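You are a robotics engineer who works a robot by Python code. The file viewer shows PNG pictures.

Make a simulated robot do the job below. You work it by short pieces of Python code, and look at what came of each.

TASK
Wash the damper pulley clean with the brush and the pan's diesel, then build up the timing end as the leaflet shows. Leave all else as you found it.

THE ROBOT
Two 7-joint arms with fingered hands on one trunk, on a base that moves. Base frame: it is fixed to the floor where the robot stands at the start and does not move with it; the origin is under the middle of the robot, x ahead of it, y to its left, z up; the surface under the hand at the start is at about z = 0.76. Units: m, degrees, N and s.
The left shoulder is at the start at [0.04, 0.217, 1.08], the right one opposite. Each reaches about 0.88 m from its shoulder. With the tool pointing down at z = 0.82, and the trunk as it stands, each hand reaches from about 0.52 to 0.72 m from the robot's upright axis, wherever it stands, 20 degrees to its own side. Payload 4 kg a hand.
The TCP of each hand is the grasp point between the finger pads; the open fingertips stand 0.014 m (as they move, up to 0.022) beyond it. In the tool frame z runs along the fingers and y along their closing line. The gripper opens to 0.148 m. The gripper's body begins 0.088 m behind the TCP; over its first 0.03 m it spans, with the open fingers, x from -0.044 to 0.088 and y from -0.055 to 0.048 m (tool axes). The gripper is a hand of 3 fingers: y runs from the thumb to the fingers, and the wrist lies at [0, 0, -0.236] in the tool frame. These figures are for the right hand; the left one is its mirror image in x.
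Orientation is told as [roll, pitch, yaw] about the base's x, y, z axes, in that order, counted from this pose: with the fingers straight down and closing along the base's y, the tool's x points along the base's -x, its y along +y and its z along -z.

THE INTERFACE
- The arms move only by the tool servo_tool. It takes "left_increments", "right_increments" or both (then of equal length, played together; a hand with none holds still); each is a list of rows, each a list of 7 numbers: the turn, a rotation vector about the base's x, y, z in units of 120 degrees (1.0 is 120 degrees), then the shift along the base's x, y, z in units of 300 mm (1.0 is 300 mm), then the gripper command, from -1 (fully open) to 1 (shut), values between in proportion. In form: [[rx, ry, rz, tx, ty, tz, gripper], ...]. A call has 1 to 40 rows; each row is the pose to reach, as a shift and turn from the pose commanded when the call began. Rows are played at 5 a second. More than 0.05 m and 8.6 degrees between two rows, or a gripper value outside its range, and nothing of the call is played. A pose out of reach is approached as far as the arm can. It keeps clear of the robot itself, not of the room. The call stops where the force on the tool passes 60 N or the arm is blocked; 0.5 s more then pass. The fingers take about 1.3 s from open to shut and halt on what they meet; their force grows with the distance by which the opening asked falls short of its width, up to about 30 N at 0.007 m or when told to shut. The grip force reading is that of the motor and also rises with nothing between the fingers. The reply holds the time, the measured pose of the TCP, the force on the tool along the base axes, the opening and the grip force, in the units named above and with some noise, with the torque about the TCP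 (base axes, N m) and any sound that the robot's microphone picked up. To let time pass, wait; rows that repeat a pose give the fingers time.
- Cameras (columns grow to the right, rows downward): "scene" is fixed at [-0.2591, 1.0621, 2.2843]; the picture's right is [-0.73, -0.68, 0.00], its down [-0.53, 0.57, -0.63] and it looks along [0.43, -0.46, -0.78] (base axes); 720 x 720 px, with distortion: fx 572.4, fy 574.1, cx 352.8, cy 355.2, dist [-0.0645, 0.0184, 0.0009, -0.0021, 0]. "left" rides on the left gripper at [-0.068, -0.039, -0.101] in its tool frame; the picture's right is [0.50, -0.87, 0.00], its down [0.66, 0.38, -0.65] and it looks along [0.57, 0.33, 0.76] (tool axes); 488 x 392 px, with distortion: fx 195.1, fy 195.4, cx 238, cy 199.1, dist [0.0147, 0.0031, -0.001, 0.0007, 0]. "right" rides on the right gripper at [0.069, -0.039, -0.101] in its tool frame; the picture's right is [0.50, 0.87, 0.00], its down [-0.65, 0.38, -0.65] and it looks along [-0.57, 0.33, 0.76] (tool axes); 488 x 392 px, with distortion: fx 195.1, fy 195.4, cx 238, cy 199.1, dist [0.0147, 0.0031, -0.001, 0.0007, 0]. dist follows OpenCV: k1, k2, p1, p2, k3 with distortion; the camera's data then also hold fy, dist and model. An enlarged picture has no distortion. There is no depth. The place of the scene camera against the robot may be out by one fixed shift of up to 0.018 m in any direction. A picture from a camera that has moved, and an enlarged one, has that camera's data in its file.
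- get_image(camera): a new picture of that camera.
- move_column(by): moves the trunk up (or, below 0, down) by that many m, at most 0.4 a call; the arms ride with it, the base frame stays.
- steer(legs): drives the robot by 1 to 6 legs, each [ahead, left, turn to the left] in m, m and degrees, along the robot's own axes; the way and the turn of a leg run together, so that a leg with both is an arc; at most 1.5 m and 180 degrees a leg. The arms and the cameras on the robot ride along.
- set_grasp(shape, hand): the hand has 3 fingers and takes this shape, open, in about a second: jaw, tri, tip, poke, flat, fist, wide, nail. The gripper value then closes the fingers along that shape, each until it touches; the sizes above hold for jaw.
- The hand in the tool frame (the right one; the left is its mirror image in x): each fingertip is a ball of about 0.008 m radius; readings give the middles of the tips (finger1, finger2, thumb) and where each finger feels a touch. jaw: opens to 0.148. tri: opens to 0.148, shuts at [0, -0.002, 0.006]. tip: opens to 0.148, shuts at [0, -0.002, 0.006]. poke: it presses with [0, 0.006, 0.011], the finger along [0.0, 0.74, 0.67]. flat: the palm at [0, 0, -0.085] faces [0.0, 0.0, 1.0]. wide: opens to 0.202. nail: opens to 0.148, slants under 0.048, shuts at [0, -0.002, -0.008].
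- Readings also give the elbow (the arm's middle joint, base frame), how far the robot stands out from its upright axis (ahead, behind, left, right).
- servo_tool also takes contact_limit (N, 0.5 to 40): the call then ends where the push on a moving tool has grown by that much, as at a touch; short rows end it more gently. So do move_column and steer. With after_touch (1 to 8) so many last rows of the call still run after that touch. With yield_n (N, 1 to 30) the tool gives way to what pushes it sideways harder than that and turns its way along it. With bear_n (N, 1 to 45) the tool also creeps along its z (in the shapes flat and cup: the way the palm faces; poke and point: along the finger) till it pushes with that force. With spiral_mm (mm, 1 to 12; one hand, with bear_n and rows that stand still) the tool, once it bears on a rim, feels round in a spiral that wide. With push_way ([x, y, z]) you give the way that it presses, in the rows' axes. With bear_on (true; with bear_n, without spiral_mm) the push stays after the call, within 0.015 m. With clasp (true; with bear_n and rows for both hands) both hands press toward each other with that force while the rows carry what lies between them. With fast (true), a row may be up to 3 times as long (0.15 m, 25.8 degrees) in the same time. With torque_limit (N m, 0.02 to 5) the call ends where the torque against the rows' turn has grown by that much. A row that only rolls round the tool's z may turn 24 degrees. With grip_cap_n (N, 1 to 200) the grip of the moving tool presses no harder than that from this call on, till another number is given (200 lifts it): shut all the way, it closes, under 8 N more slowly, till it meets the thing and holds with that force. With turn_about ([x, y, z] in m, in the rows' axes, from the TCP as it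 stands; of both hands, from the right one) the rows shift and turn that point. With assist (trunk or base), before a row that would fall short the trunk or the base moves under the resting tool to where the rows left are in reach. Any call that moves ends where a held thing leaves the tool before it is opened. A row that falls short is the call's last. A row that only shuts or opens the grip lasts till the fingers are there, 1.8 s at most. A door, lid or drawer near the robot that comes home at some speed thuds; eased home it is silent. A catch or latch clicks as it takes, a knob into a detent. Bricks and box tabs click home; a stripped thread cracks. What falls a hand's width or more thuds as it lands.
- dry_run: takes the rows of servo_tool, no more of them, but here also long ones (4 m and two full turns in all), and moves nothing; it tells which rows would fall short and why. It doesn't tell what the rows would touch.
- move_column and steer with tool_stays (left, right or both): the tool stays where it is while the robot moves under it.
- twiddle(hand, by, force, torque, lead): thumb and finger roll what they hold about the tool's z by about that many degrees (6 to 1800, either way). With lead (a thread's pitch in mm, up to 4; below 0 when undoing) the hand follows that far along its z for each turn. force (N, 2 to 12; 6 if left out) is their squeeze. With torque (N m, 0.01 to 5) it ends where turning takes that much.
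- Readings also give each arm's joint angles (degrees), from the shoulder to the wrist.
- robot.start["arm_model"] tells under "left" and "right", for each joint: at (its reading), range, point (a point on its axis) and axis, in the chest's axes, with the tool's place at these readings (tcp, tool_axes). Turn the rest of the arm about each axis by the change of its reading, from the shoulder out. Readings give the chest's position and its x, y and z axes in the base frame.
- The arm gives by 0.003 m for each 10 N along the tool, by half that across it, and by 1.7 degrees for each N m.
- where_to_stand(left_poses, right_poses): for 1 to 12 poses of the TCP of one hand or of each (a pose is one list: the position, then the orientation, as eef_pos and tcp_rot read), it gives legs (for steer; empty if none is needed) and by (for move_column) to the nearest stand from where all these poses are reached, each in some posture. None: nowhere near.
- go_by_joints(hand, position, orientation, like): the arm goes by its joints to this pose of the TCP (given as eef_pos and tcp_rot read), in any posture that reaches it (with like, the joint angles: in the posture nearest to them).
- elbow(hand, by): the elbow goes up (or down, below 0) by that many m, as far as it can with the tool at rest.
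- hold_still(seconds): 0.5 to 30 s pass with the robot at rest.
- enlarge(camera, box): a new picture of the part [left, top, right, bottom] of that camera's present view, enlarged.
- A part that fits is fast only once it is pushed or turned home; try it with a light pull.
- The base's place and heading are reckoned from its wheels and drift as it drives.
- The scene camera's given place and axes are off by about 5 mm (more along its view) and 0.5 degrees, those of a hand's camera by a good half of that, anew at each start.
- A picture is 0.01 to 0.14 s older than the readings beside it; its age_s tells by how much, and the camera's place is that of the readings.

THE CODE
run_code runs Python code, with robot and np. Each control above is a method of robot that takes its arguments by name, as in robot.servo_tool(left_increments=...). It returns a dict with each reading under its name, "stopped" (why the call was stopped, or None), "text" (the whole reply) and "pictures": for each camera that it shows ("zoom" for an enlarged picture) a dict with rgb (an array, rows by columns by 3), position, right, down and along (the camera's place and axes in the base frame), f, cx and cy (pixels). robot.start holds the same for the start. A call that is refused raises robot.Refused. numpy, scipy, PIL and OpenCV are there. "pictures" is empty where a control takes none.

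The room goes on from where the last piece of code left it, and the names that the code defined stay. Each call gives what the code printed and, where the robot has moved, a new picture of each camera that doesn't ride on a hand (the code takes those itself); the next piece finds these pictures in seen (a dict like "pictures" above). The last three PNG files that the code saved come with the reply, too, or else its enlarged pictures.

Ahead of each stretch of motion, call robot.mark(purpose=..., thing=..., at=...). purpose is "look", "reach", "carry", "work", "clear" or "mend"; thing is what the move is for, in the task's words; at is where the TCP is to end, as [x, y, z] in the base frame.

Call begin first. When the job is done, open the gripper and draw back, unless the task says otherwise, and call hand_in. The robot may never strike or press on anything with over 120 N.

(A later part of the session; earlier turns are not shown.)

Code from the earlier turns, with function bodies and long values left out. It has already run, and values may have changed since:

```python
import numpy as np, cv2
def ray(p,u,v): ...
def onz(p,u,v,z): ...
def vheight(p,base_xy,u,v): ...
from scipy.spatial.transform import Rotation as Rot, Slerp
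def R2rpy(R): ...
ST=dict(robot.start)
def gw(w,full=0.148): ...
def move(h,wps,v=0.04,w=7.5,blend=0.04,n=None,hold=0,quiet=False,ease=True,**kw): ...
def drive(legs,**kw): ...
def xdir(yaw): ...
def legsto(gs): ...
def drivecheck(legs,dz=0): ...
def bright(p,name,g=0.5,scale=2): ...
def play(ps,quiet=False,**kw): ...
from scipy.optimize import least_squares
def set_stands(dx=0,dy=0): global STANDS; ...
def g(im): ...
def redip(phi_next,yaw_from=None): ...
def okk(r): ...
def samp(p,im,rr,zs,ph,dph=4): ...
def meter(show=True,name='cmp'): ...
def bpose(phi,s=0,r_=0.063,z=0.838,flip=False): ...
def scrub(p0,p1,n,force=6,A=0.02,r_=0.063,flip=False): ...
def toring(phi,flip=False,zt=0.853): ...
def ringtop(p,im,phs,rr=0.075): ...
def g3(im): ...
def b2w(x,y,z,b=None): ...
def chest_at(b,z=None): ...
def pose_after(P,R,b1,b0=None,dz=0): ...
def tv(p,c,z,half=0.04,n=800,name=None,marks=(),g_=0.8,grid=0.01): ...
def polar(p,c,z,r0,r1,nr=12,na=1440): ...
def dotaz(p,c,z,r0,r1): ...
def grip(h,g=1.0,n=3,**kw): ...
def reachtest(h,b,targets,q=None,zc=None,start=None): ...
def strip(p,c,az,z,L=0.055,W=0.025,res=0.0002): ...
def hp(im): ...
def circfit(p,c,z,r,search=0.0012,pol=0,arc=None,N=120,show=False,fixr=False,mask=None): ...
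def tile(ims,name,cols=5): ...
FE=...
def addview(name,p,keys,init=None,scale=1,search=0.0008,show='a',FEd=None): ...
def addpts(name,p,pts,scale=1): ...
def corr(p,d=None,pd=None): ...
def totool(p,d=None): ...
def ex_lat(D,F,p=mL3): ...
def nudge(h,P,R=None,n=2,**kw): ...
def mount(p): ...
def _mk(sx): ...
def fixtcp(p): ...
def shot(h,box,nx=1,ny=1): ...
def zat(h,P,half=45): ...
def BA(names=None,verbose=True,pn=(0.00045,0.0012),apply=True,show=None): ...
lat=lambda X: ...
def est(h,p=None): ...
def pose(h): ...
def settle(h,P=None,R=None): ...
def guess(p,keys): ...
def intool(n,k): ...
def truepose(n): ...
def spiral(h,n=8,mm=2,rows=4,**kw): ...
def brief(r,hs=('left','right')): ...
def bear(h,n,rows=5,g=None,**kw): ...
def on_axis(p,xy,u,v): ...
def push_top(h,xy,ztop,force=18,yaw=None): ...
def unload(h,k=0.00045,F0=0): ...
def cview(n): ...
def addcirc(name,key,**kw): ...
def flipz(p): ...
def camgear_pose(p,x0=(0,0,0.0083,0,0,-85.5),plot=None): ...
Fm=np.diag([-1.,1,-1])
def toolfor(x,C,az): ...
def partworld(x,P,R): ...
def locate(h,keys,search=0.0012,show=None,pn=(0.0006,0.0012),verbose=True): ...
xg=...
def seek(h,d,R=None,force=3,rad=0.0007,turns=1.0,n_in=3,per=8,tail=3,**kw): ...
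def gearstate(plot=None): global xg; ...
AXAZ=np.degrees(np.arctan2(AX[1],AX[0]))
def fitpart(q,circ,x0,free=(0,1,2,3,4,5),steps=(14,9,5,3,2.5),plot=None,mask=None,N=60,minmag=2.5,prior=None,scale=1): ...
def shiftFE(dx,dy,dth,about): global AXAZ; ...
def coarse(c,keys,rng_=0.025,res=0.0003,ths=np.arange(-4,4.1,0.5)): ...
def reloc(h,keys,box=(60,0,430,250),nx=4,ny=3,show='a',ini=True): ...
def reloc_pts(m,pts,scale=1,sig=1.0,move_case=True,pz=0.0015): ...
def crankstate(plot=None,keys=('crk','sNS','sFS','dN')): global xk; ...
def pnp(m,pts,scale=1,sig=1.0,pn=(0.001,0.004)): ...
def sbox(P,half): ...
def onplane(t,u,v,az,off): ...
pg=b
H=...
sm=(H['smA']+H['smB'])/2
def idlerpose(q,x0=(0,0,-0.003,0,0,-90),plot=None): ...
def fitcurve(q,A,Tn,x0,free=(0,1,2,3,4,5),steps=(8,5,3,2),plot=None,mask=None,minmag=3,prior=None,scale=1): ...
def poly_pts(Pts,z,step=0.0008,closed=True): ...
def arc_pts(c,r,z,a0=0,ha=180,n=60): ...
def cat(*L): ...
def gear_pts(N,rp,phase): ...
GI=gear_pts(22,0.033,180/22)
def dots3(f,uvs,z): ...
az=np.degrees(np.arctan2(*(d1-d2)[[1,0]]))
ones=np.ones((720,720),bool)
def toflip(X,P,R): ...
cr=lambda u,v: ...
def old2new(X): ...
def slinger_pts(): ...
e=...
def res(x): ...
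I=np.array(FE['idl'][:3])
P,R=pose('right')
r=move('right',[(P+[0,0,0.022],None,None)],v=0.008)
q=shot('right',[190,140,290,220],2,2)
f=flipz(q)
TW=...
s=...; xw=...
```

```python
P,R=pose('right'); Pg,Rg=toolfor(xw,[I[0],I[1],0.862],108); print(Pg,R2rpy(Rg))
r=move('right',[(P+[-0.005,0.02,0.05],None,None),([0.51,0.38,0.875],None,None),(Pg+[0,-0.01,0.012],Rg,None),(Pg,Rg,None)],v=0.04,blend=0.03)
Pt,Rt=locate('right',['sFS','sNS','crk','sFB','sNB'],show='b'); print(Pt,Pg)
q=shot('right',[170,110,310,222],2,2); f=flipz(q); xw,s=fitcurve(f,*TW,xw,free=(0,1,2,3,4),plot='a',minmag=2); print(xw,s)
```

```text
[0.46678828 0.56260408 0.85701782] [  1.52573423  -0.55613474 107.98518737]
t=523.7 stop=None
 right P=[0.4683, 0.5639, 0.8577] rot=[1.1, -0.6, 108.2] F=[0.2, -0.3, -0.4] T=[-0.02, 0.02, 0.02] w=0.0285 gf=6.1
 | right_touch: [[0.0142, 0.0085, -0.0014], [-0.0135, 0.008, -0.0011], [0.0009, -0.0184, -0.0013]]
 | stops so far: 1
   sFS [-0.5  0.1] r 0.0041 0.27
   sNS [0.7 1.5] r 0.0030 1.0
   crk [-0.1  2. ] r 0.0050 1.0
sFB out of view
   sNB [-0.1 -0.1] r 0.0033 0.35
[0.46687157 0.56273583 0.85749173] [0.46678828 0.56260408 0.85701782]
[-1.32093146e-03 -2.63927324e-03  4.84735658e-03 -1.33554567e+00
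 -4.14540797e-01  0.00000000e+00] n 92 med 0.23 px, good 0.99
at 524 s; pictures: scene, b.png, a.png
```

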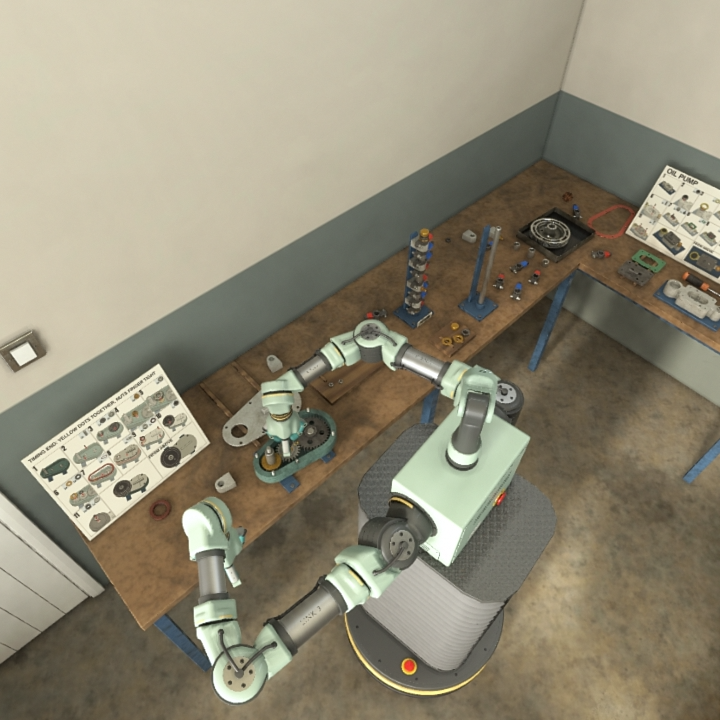

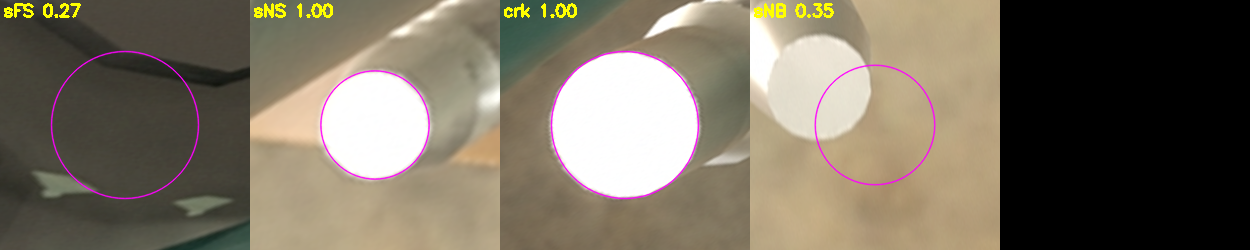

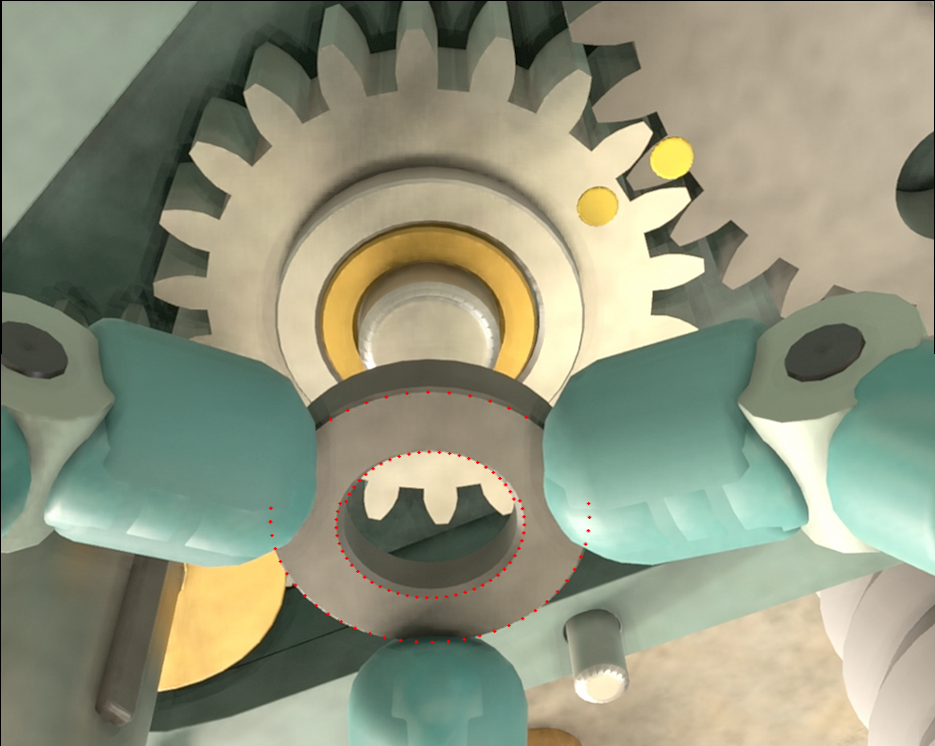

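```python
def inhand(Xw,az,P,R): return np.r_[toflip(Xw,P,R),Rot.from_matrix(Fm@R.T@Rot.from_euler('z',az,degrees=True).as_matrix()).as_euler('xyz',degrees=True)]
def idler_rel(q,P,R,plot=None):
    f=flipz(q); A,Tn=GI; x0=inhand([I[0],I[1],0.8175],AXAZ-180,P,R); an=(np.degrees(np.arctan2(A[:,1],A[:,0]))+x0[5]+150+180)%360-180; keep=np.abs(an)<85
    x1,s=fitcurve(f,A[keep],Tn[keep],x0,free=(0,1,2,5),steps=(12,8,5,3,2),plot=plot); print(x0.round(4),x1.round(4),s); return x1
x1=idler_rel(q,Pt,Rt,'a'); Iw=Pt+Rt@Fm@x1[:3]; print(Iw,I)
T=np.r_[Iw[:2],Iw[2]+0.0097+0.006+0.003]; Pg,Rg=toolfor(xw,T,108)
r=move('right',[(Pg,Rg,None)],v=0.012)
q=shot('right',[170,110,310,222],2,2); P,R=q['tcp']; x1=idler_rel(q,P,R,'b'); xw,s=fitcurve(flipz(q),*TW,xw,free=(0,1,2,3,4),minmag=2); d=R@Fm@(x1[:3]-xw[:3]); print(xw,s,d)
```

```text
[-1.600000e-03 -2.800000e-03 -3.990000e-02  1.368700e+00  6.300000e-03
  1.551714e+02] [ 1.000000e-04 -2.700000e-03 -4.260000e-02  1.368700e+00  6.300000e-03
  1.554424e+02] n 170 med 0.53 px, good 0.63
[0.46839649 0.56376734 0.8148732 ] [0.46909074 0.56216245 0.82719034]
t=524.9 stop=None
 right P=[0.4647, 0.565, 0.8297] rot=[1.4, 0.4, 107.7] F=[0.5, -0.6, 0.4] T=[-0.02, -0.01, -0.04] w=0.0285 gf=6.2
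 | right_touch: [[0.0141, 0.0076, -0.0009], [-0.0141, 0.0086, -0.001], [0.0009, -0.0183, -0.0007]]
 | stops so far: 1
[-3.600000e-03 -2.100000e-03 -1.130000e-02  1.037300e+00  1.037400e+00
  1.557711e+02] [-3.300000e-03 -4.000000e-03 -1.150000e-02  1.037300e+00  1.037400e+00
  1.542014e+02] n 100 med 1.08 px, good 0.48
[-0.00118407 -0.00271122  0.00475052 -0.70643533 -0.08215636  0.        ] n 89 med 0.25 px, good 0.96 [ 0.00152992 -0.00184623 -0.01623157]
at 525 s; pictures: scene, a.png, b.png
```

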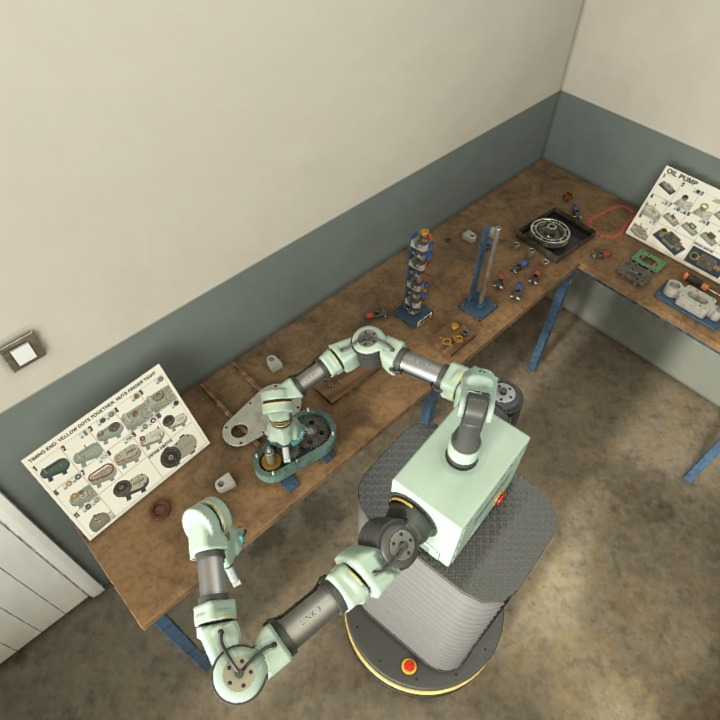

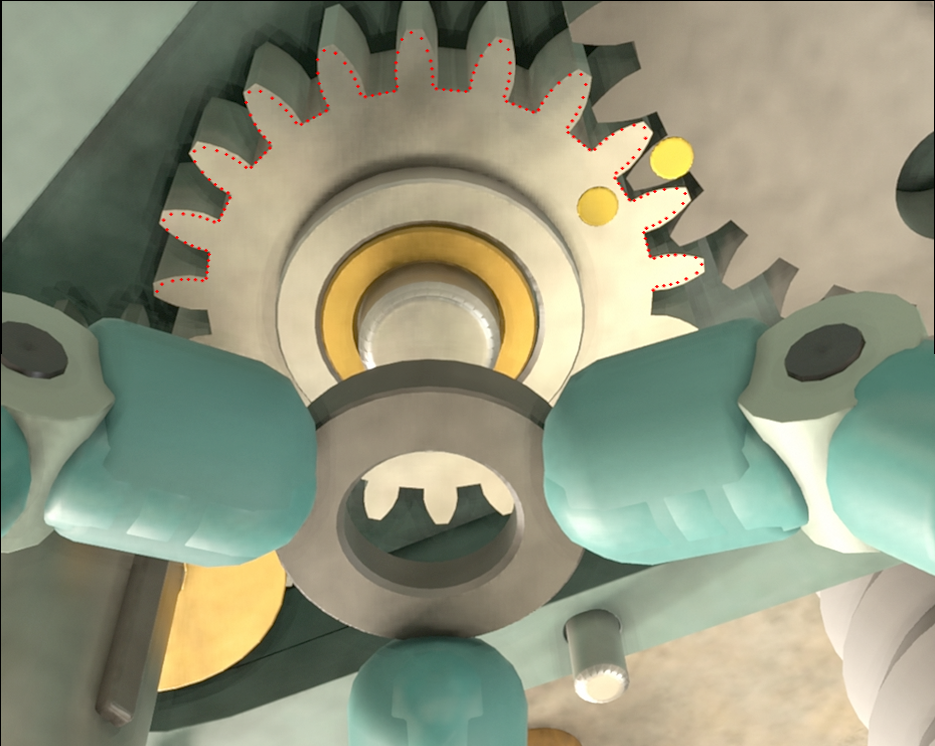

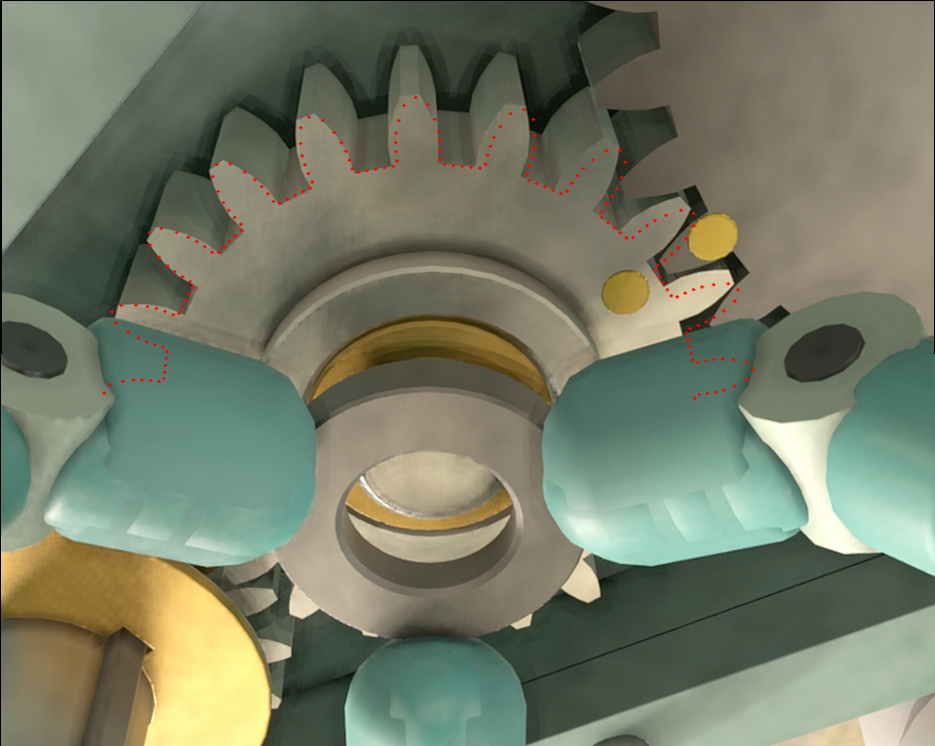

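```python
q=shot('right',[205,140,275,200],2,2); f=flipz(q); bright(q,'a',0.8,1)
```

```text
at 525 s; pictures: a.png
```

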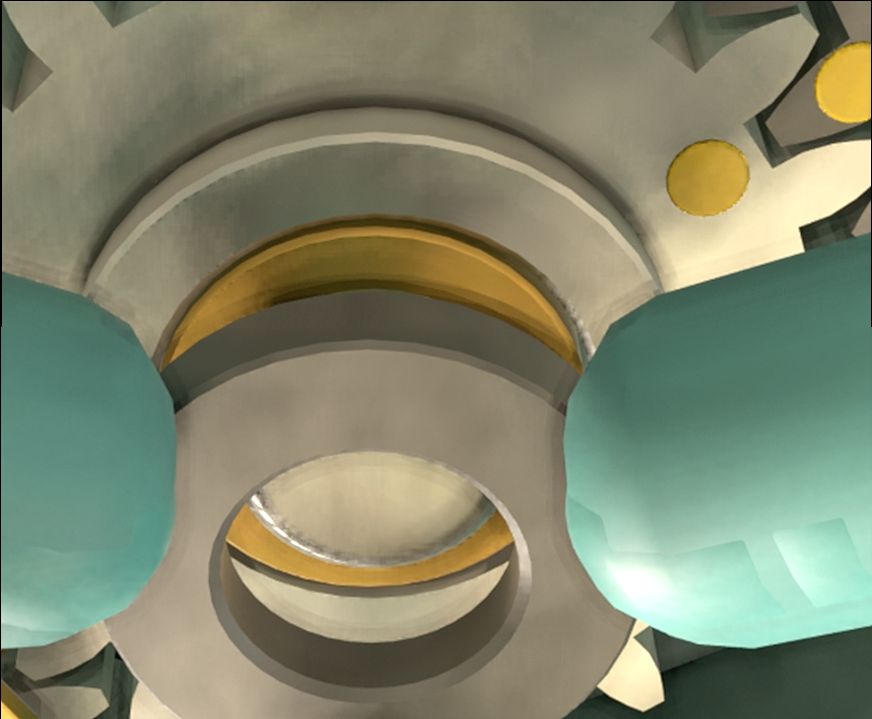

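```python
def fitpix(f,pts,r,z0):
    s=least_squares(lambda x:[np.linalg.norm(onz(f,u,v,x[2])[:2]-x[:2])-r for u,v in pts],[0,0,z0],x_scale=1e-3); return s.x,np.abs(s.fun).max()
rim=[(160,365),(190,300),(260,243),(375,214),(490,240),(560,300),(590,350),(235,558),(300,587),(370,597),(440,589),(505,562)]
for r_ in(0.0146,0.015): print(fitpix(f,rim,r_,-0.008))
xr=fitpix(f,rim,0.0148,-0.008)[0]; P,R=q['tcp']; d=R@Fm@(xr-xw[:3]); print(xr,xw[:3],d,P+R@Fm@xr)
```

```text
(array([-0.00304786, -0.00347435, -0.0095021 ]), np.float64(0.00033774838524766246))
(array([-0.00116972, -0.00246817, -0.01265284]), np.float64(0.0003470005840097209))
[-0.00210879 -0.00297126 -0.01107747] [-0.00118407 -0.00271122  0.00475052] [ 0.00021127 -0.00105402 -0.01582063] [0.46950659 0.56390814 0.81772963]
at 525 s; pictures: none, as the robot has not moved
```

```python
r=seek('right',[0.0013,-0.0016],None,force=3.5,turns=0,n_in=1,tail=9)
q=shot('right',[170,110,310,222],2,2); bright(q,'a',0.8,1); print(q['tcp'][0],fitcurve(flipz(q),*TW,xw,free=(0,1,2,3,4),minmag=2))
```

```text
t=527.2 stop=None
 right P=[0.4669, 0.5642, 0.8235] rot=[1.2, 0.3, 107.6] F=[1.6, -1.0, 4.5] T=[0.04, -0.02, -0.05] w=0.0287 gf=6.1
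 | right_mean force: [1.22, -0.65, 1.65]
 | right_touch: [[0.0147, 0.0078, -0.001], [-0.0135, 0.0082, -0.0008], [0.0026, -0.0172, -0.0017]]
 | heard: snap
 | stops so far: 1
[0.46848146 0.56266936 0.82454837] (array([-1.53613215e-03, -2.30358951e-03,  5.20740605e-03, -1.72019811e+00,
        5.66912404e-02,  0.00000000e+00]), 'n 90 med 0.23 px, good 0.97')
at 527 s; pictures: scene, a.png
```

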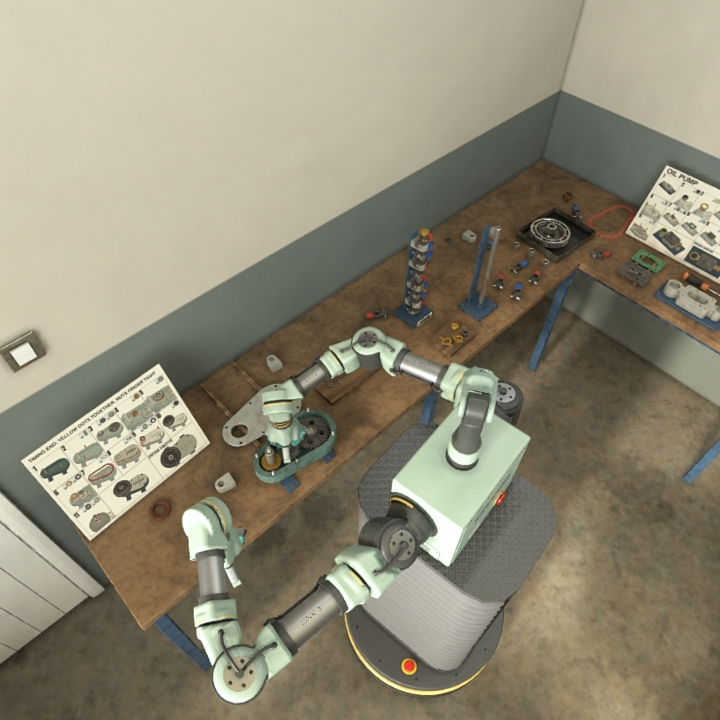

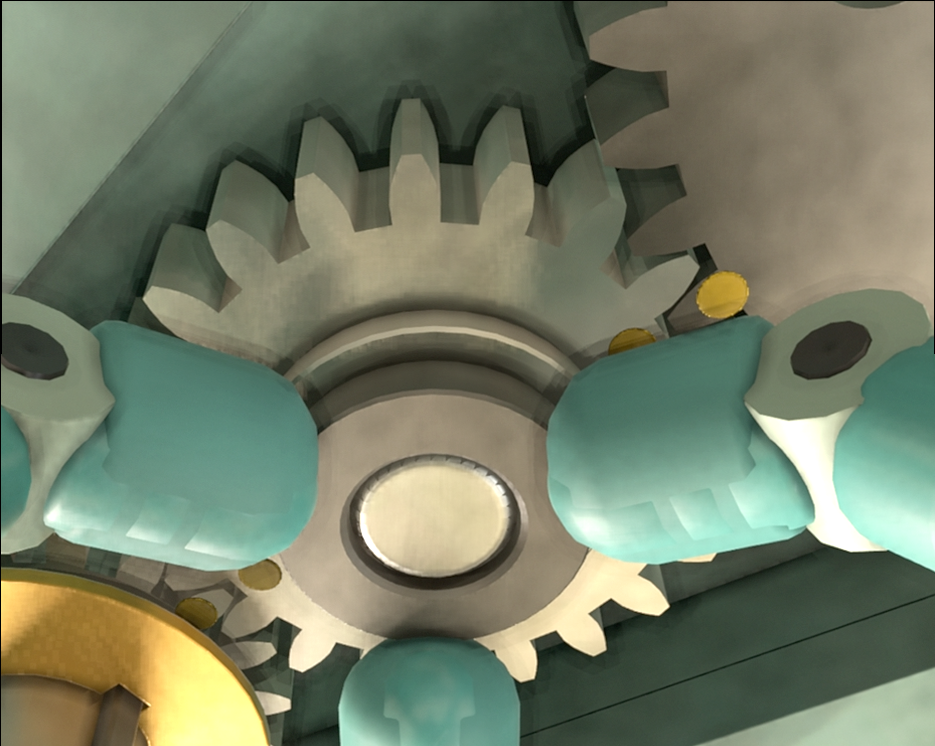

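```python
robot.mark(purpose='work',thing='thrust washer',at=[I[0],I[1],0.822])
r=bear('right',9,3)
P0,R=est('right'); print(P0); P=unload('right')
robot.mark(purpose='clear',thing='thrust washer',at=[P0[0],P0[1]-0.02,0.90])
r=play({'right':[(P0+[0,0,0.0015],R,gw(0.042))]*3+[(P0+[0,0,0.008],R,gw(0.044)),(P0+[0,0,0.025],R,gw(0.044)),(P0+[0,-0.004,0.05],R,gw(0.044)),(P0+[0,-0.012,0.07],R,gw(0.044))]})
q=shot('right',[150,60,330,200],3,3); bright(q,'a',0.8,1); c=corr(q)
print(fitcurve(c,*TW,[I[0],I[1],0.827,0,0,108],free=(0,1,2,3,4),steps=(14,9,5,3),minmag=2,plot='b'), q['tcp'][0])
x1=idler_rel(q,*q['tcp']); print(q['tcp'][0]+q['tcp'][1]@Fm@x1[:3])
```

```text
t=528.0 stop=None
 right P=[0.467, 0.5642, 0.8233] rot=[1.1, 0.3, 107.6] F=[1.6, -1.8, 9.3] T=[0.0, -0.04, -0.07] w=0.0295 gf=5.6
 | right_mean force: [1.31, -2.24, 6.05]
 | right_touch: [[0.0147, 0.0086, -0.002], [-0.014, 0.0073, -0.0016], [0.0022, -0.0185, -0.0026]]
 | stops so far: 1
[0.46795364 0.56328049 0.8240139 ]
t=530.0 stop=None
 right P=[0.4661, 0.5513, 0.8956] rot=[1.3, 0.3, 107.7] F=[0.0, 0.8, -0.1] T=[0.02, -0.01, 0.0] w=0.0428 gf=0.1
 | stops so far: 1
(array([  0.47167979,   0.56027219,   0.83138605,  -0.78251481,
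         1.19466142, 108.        ]), 'n 103 med 0.29 px, good 0.90') [0.46684819 0.54977924 0.89563567]
[ 1.190000e-02 -7.700000e-03 -7.790000e-02  9.497000e-01  1.060200e+00
  1.558159e+02] [ 1.150000e-02 -8.600000e-03 -7.960000e-02  9.497000e-01  1.060200e+00
  1.558998e+02] n 185 med 0.62 px, good 0.60
[0.47006397 0.56201456 0.81570469]
at 530 s; pictures: scene, a.png, b.png
```

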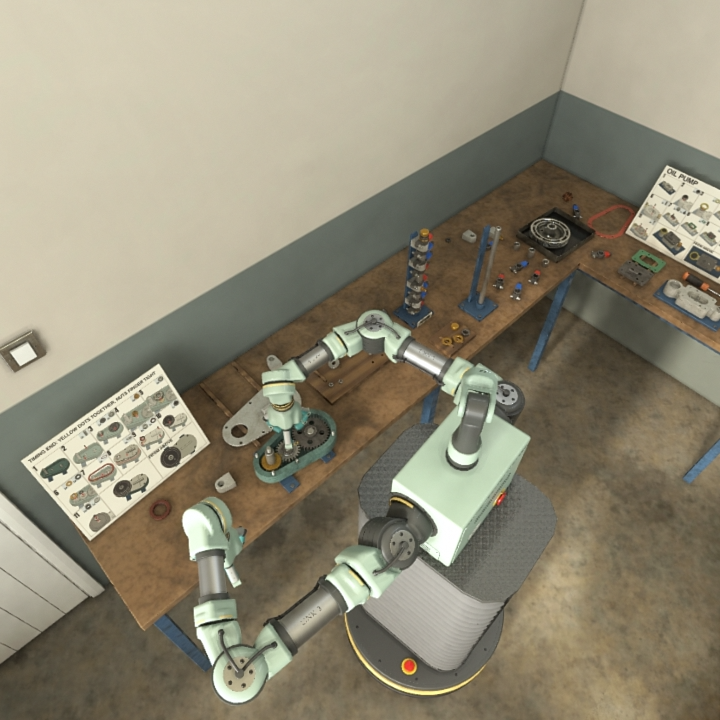

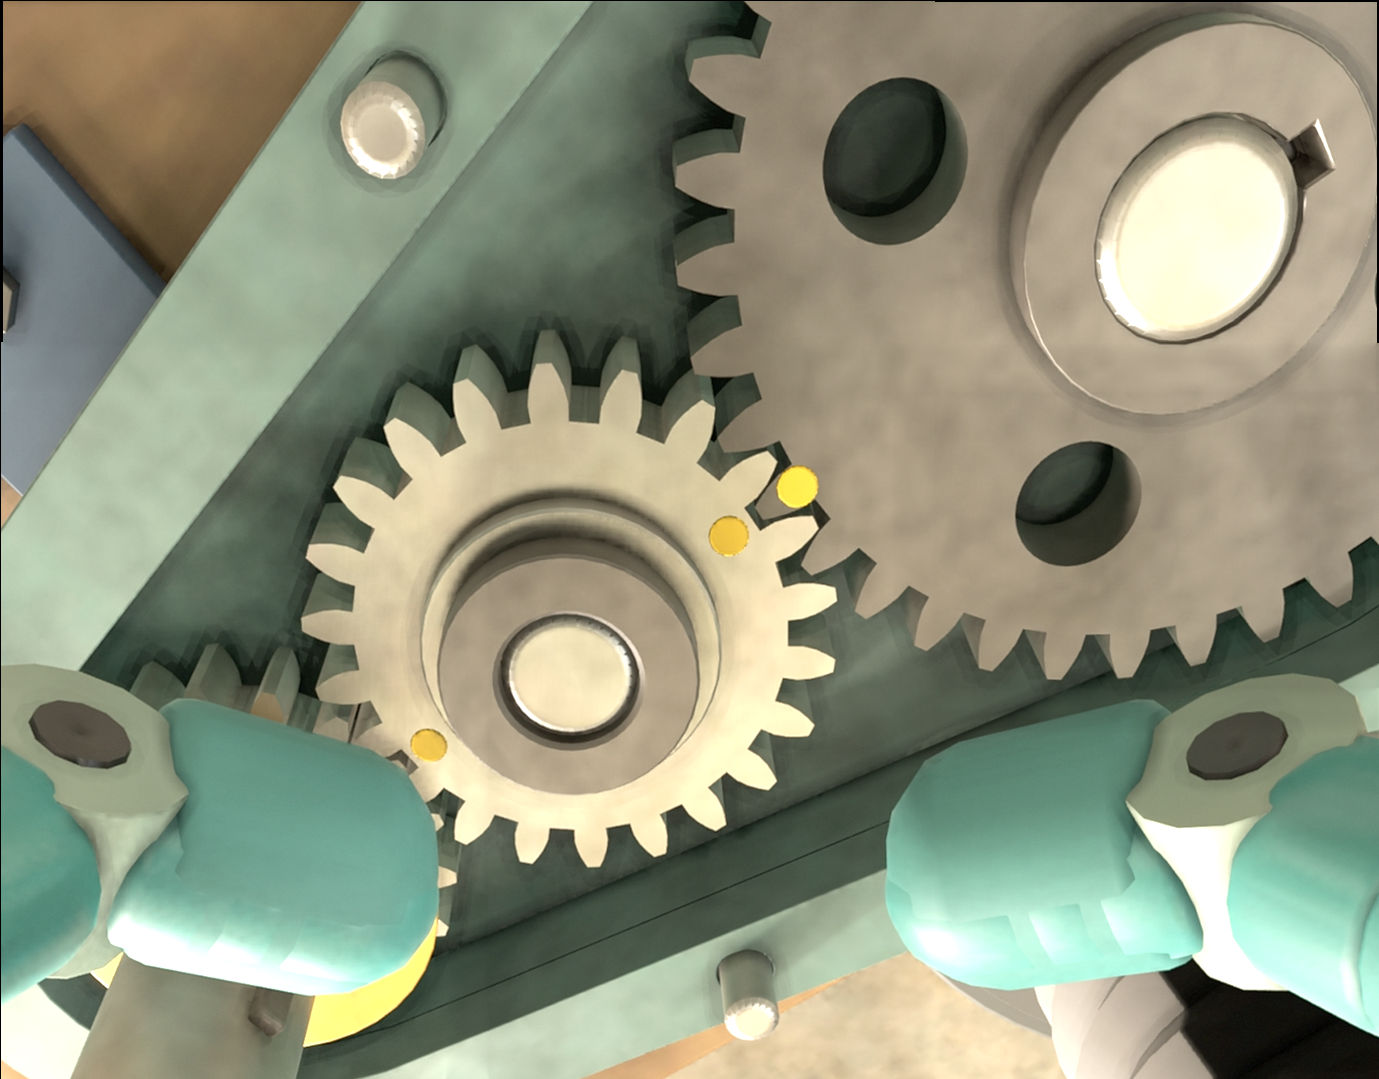

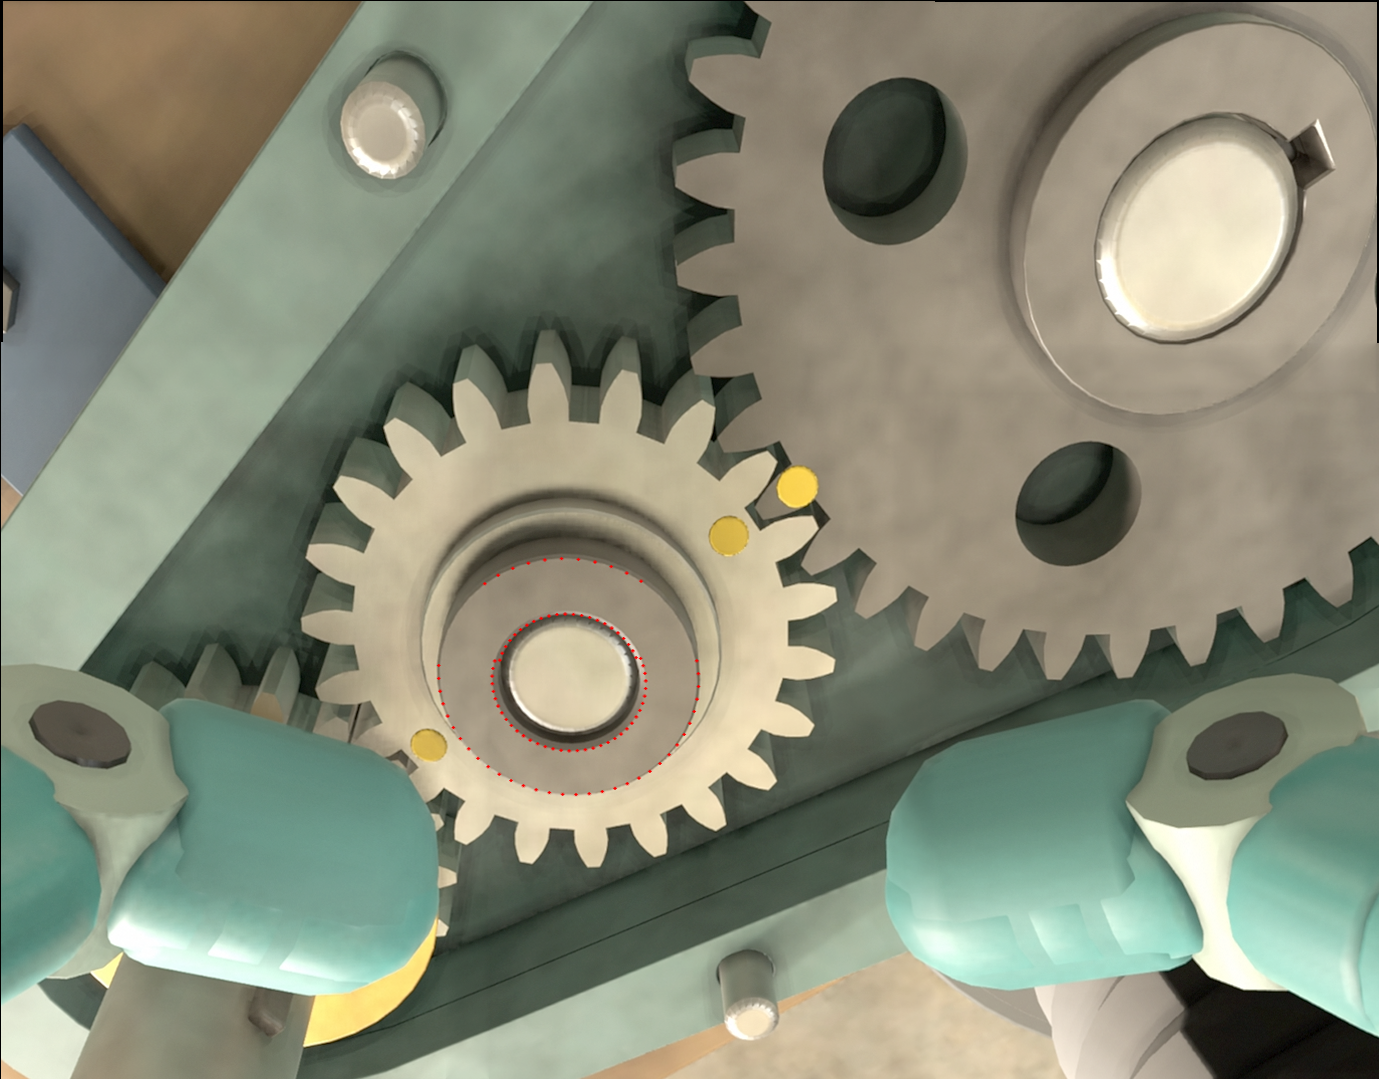

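```python
q=shot('right',[205,115,250,180],2,2); c=corr(q); bright(q,'a',0.7,1)
Iw=q['tcp'][0]+q['tcp'][1]@Fm@x1[:3]
def oncyl(c,u,v,cen,r):
    o,d=ray(c,u,v); a=d[:2]@d[:2]; b_=(o[:2]-cen[:2])@d[:2]; cc=np.sum((o[:2]-cen[:2])**2)-r*r; t=(-b_-np.sqrt(b_*b_-a*cc))/a; return o+t*d
z=zat('scene',[0.447,0.575,0.825],9); bright(z,'b',0.8,1)
```

```text
at 530 s; pictures: a.png, b.png
```

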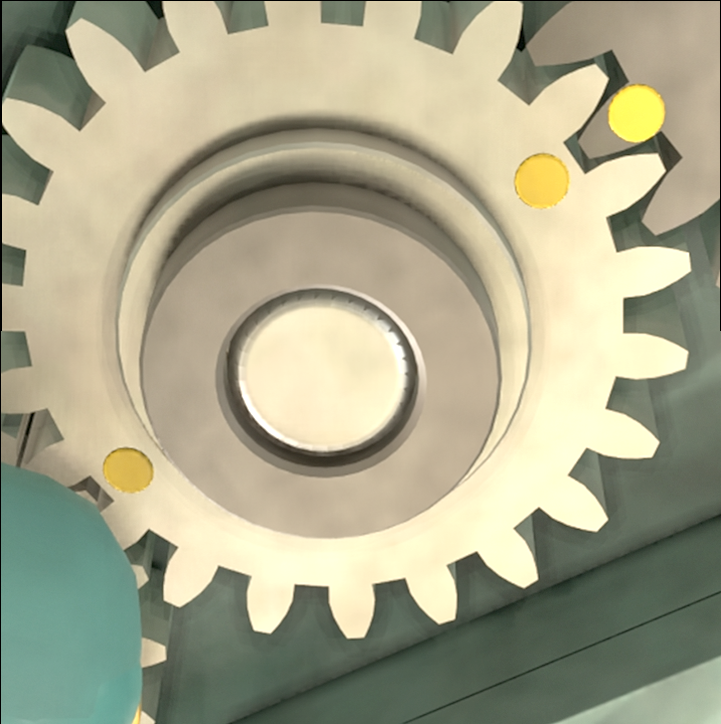

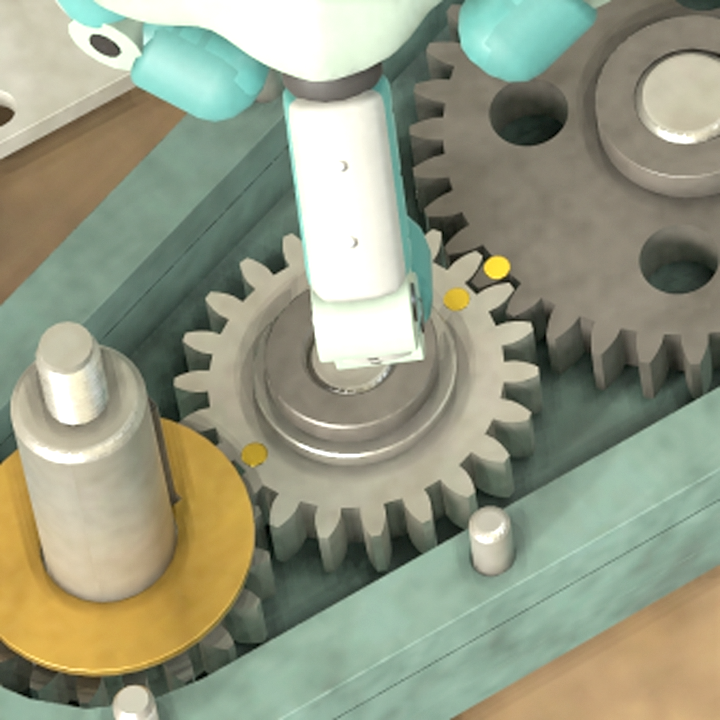

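```python
print('axis',Iw)
for nm,(u,v),r_ in [('hub foot',(322,128),0.0201),('hub top edge',(322,141),0.0201),('washer bottom',(322,181),0.0170),('washer top edge',(322,204),0.0170),('washer flat edge',(322,211),0.0164)]:
    print(nm,oncyl(c,u,v,Iw,r_)[2].round(4))
for nm,(u,v) in [('post top',(322,376)),('washer hole',(321,381)),('hub top centre',(323,325))]:
    X=vheight(c,Iw[:2],u,v); print(nm,X.round(4))
print(circfit(c,Iw,0.819,0.0195,0.001,arc=(-42,100)),circfit(c,Iw,0.827,0.0164,0.001),circfit(c,Iw,0.827,0.0073,0.0006))
```

```text
axis [0.47006397 0.56201456 0.81570469]
hub foot 0.8159
hub top edge 0.8191
washer bottom 0.8205
washer top edge 0.8258
washer flat edge 0.8259
post top [0.4701 0.562  0.825 ]
washer hole [0.4701 0.5621 0.8261]
hub top centre [0.4703 0.5622 0.8142]
(array([0.46982288, 0.56222929, 0.819     ]), np.float64(0.01982593048611993), 0.67) (array([0.47018503, 0.56191499, 0.827     ]), np.float64(0.016671850281530967), 0.78) (array([0.47042971, 0.56166012, 0.827     ]), np.float64(0.007407544545775424), 0.74)
at 530 s; pictures: none, as the robot has not moved
```

```python
set_stands(0,0); b=ST['robot x, y, heading']
robot.mark(purpose='reach',thing='red gasket',at=[0.325,-1.165,0.76])
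r=move('right',[(b2w(0.38,-0.22,0.94),[0,0,90],None),(b2w(0.26,-0.46,0.94),[0,0,78],gw(0.047))],v=0.045,blend=0.05)
legs=legsto([(-0.085,-0.56,0)]); print(legs); drivecheck(legs)
reachtest('right',(-0.085,-0.52,0),[('gasket',[0.325,-1.165,0.76],77.7)]);
```

```text
t=534.3 stop=None
 right P=[0.2295, 0.0301, 0.9357] rot=[0.2, 0.1, 78.2] F=[-1.2, 0.0, 0.2] T=[0.02, 0.03, 0.04] w=0.0480 gf=0.1
 | stops so far: 1
[[-0.05356677935614544, -1.0464795545945893, -0.5]]
left (0.138, [0.32, -0.16, 1.09], (0.388, -0.325), [-0.09, -0.56, -0.0])
right (0.107, [0.24, -0.31, 1.04], (0.388, -0.325), [-0.05, 0.22, 0.37])
end [-0.085 -0.56  -0.   ]
  gasket     q [  81.   71. -112.   59.  -97.   74.  -23.] elbow [ 0.09 -1.07  1.12] err 0.000 clr 0.529
at 534 s; pictures: scene
```

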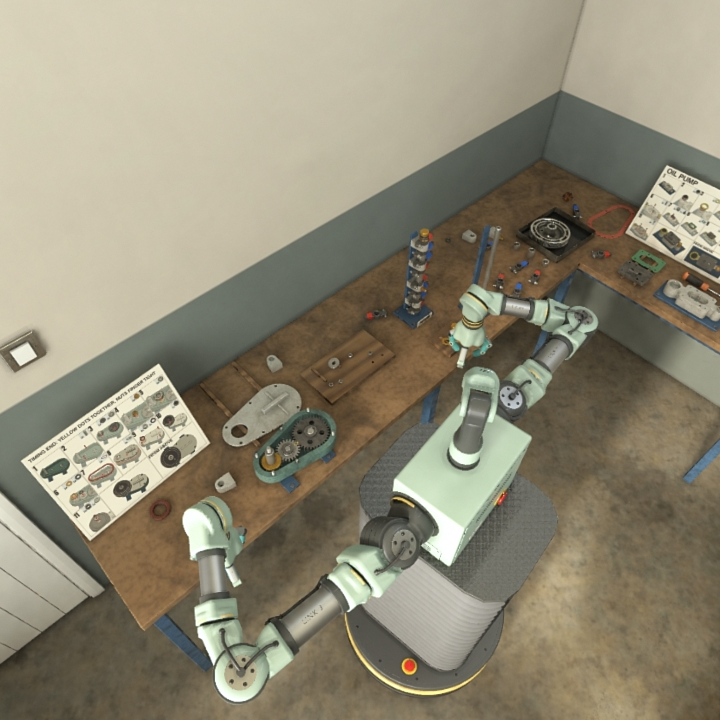

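```python
FE1={k:list(v) for k,v in FE.items()}; AXAZ1=AXAZ; B1=list(ST['robot x, y, heading'])
legs=legsto([(-0.095,-0.53,-1.5)]); r=drive(legs)
m=shot('right',[0,0,488,320],4,3); bright(m,'a',0.8,1)
```

```text
t=539.8 stop=None
 left P=[0.2529, -0.1256, 0.9809] rot=[-0.1, -0.1, 7.5] F=[0.7, 0.5, -0.2] T=[-0.03, -0.01, -0.02] w=0.0475 gf=0.1
 right P=[0.1466, -1.011, 0.9379] rot=[0.2, 0.1, 75.3] F=[0.0, 0.5, 0.1] T=[0.02, 0.01, 0.0] w=0.0480 gf=0.1
 | stops so far: 1
 base [-0.0942, -0.5461, -2.6] chest [-0.0934, -0.5451, 1.1483] out [0.429, 0.276, 0.649, 0.649]
at 540 s; pictures: scene, a.png
```

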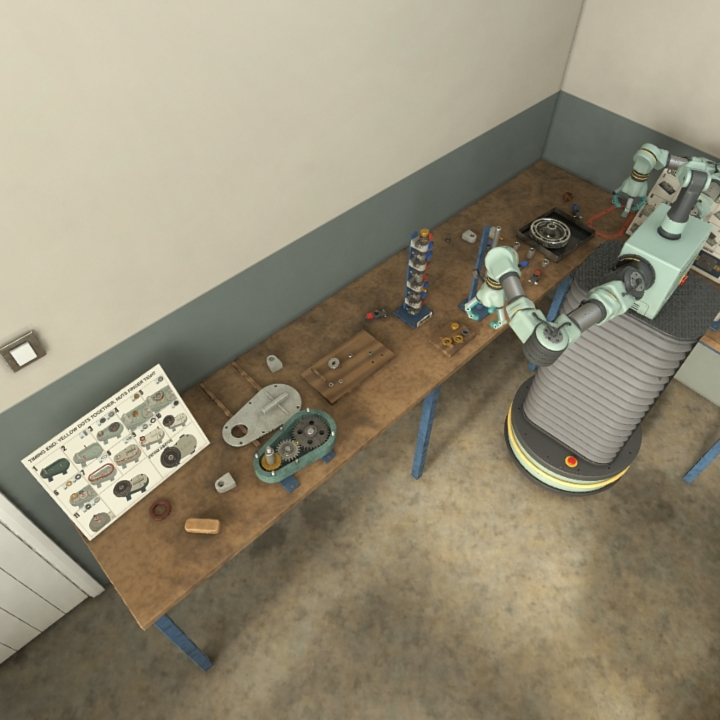

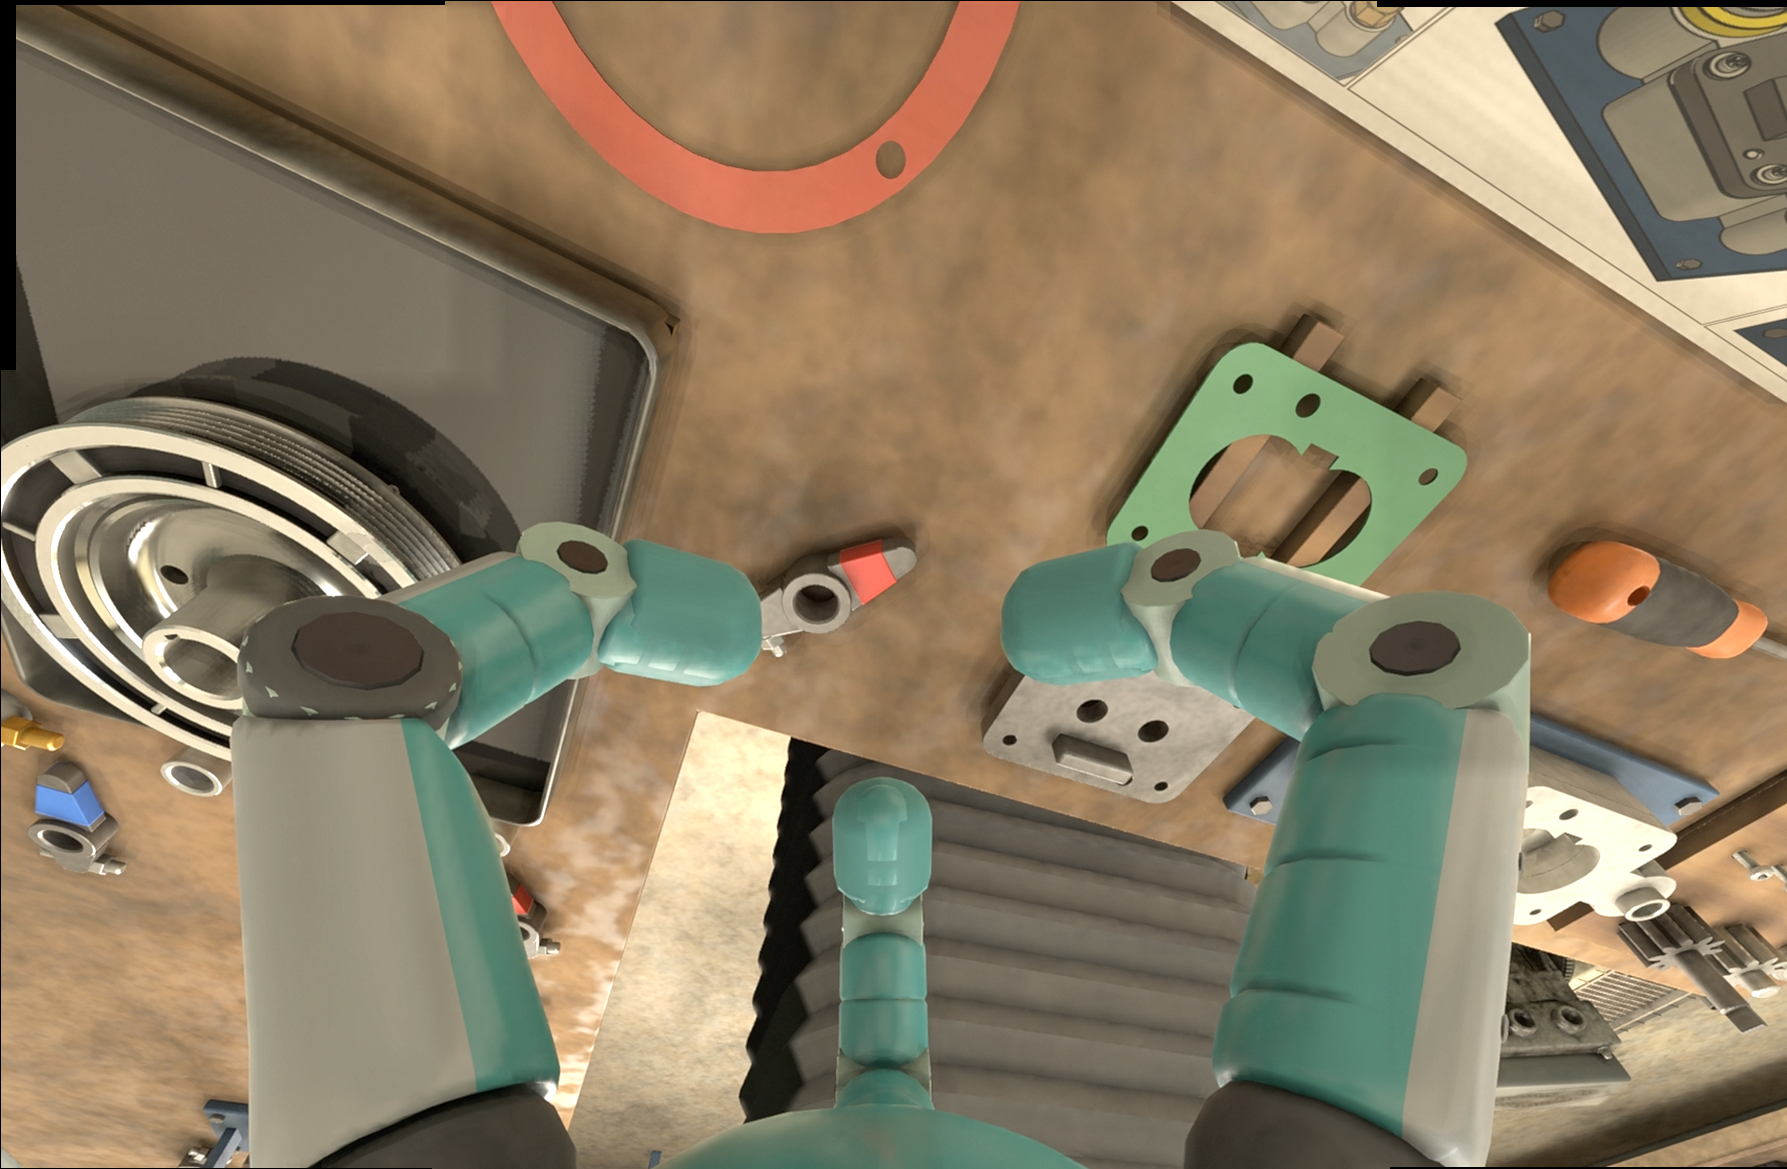

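```python
HOLES={'sFB':(-0.1867,0.0565),'sNB':(-0.1867,-0.0565),'dF':(-0.0857,0.0596),'dN':(-0.0516,-0.0536),'sFS':(0.022,0.038),'sNS':(0.022,-0.038)}
def hull_pts(rb,rs,z=0,step=0.004):
    al=np.degrees(np.arcsin((rb-rs)/0.147)); a=arc_pts([0,0],rs,z,0,90-al,int(2*np.pi*rs/step)); b_=arc_pts([-0.147,0],rb,z,180,90+al,int(2*np.pi*rb/step))
    L=[poly_pts([np.array([-0.147,0])+rb*xdir(sg*(90-al))[:2],rs*xdir(sg*(90-al))[:2]],z,step,False) for sg in(1,-1)]
    return cat(a,b_,*L)
def holes_pts(r,z=0,n=16): return cat(*[arc_pts([s,-t],r,z,n=n) for s,t in HOLES.values()])
best=[]
x0=[*(sm[:2]-0.022*e),0.762,0,0,-93.98]
xg,s=fitcurve(pg,*holes_pts(0.0044),x0,free=(0,1,5),mask=ones,steps=(4,3,2)); print(xg,s)
for rb,rs in[(0.077,0.052),(0.0765,0.0515),(0.0775,0.0525),(0.061,0.036),(0.0605,0.0355),(0.0615,0.0365)]: print(rb,rs,fitcurve(pg,*hull_pts(rb,rs),xg,free=(0,1,5),mask=ones,steps=(3,2))[1])
GA=cat(hull_pts(0.077,0.052),hull_pts(0.061,0.036),holes_pts(0.0044)); fitcurve(pg,*GA,xg,free=(0,1,5),mask=ones,steps=(2,),plot='a')
c=corr(m); hb=onz(c,890,160,0.762); print(hb,H['bigB'],hb-H['bigB'])
az=-93.98-2.7; xo=np.r_[hb[:2]-(Rot.from_euler('z',az,degrees=True).as_matrix()@[-0.1867,-0.0565,0])[:2],0.762,0,0,az]
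xo,s=fitcurve(c,*GA,xo,free=(0,1,5),steps=(14,9,5,3),plot='b'); print(xo,s)
```

```text
Traceback (most recent call last):
  File "code254", line 9, in <module>
    x0=[*(sm[:2]-0.022*e),0.762,0,0,-93.98]
                       ^
NameError: name 'e' is not defined
at 540 s; pictures: none, as the robot has not moved
```

```python
sm=(H['smA']+H['smB'])/2
x0=[*(sm[:2]-0.022*xdir(-93.98)[:2]),0.762,0,0,-93.98]
xg,s=fitcurve(pg,*holes_pts(0.0044),x0,free=(0,1,5),mask=ones,steps=(4,3,2)); print(xg,s)
for rb,rs in[(0.077,0.052),(0.0765,0.0515),(0.0775,0.0525),(0.061,0.036),(0.0605,0.0355),(0.0615,0.0365)]: print(rb,rs,fitcurve(pg,*hull_pts(rb,rs),xg,free=(0,1,5),mask=ones,steps=(3,2))[1])
GA=cat(hull_pts(0.077,0.052),hull_pts(0.061,0.036),holes_pts(0.0044)); fitcurve(pg,*GA,xg,free=(0,1,5),mask=ones,steps=(2,),plot='a')
c=corr(m); hb=onz(c,890,160,0.762); print(hb,H['bigB'],hb-H['bigB'])
az=-93.98-2.7; xo=np.r_[hb[:2]-(Rot.from_euler('z',az,degrees=True).as_matrix()@[-0.1867,-0.0565,0])[:2],0.762,0,0,az]
xo,s=fitcurve(c,*GA,xo,free=(0,1,5),steps=(14,9,5,3),plot='b'); print(xo,s)
```

```text
[  0.25646092  -1.25123627   0.762        0.           0.
 -93.90154608] n 96 med 0.26 px, good 0.98
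0.077 0.052 n 167 med 0.24 px, good 0.98
0.0765 0.0515 n 165 med 0.82 px, good 0.67
0.0775 0.0525 n 165 med 0.49 px, good 0.90
0.061 0.036 n 148 med 0.23 px, good 0.94
0.0605 0.0355 n 148 med 0.75 px, good 0.70
0.0615 0.0365 n 150 med 0.51 px, good 0.85
[ 0.16195801 -1.07787771  0.762     ] [ 0.21245102 -1.06052548  0.762     ] [-0.05049301 -0.01735223  0.        ]
[  0.19628383  -1.27015018   0.762        0.           0.
 -96.68658876] n 96 med 0.30 px, good 0.94
at 540 s; pictures: a.png, b.png
```

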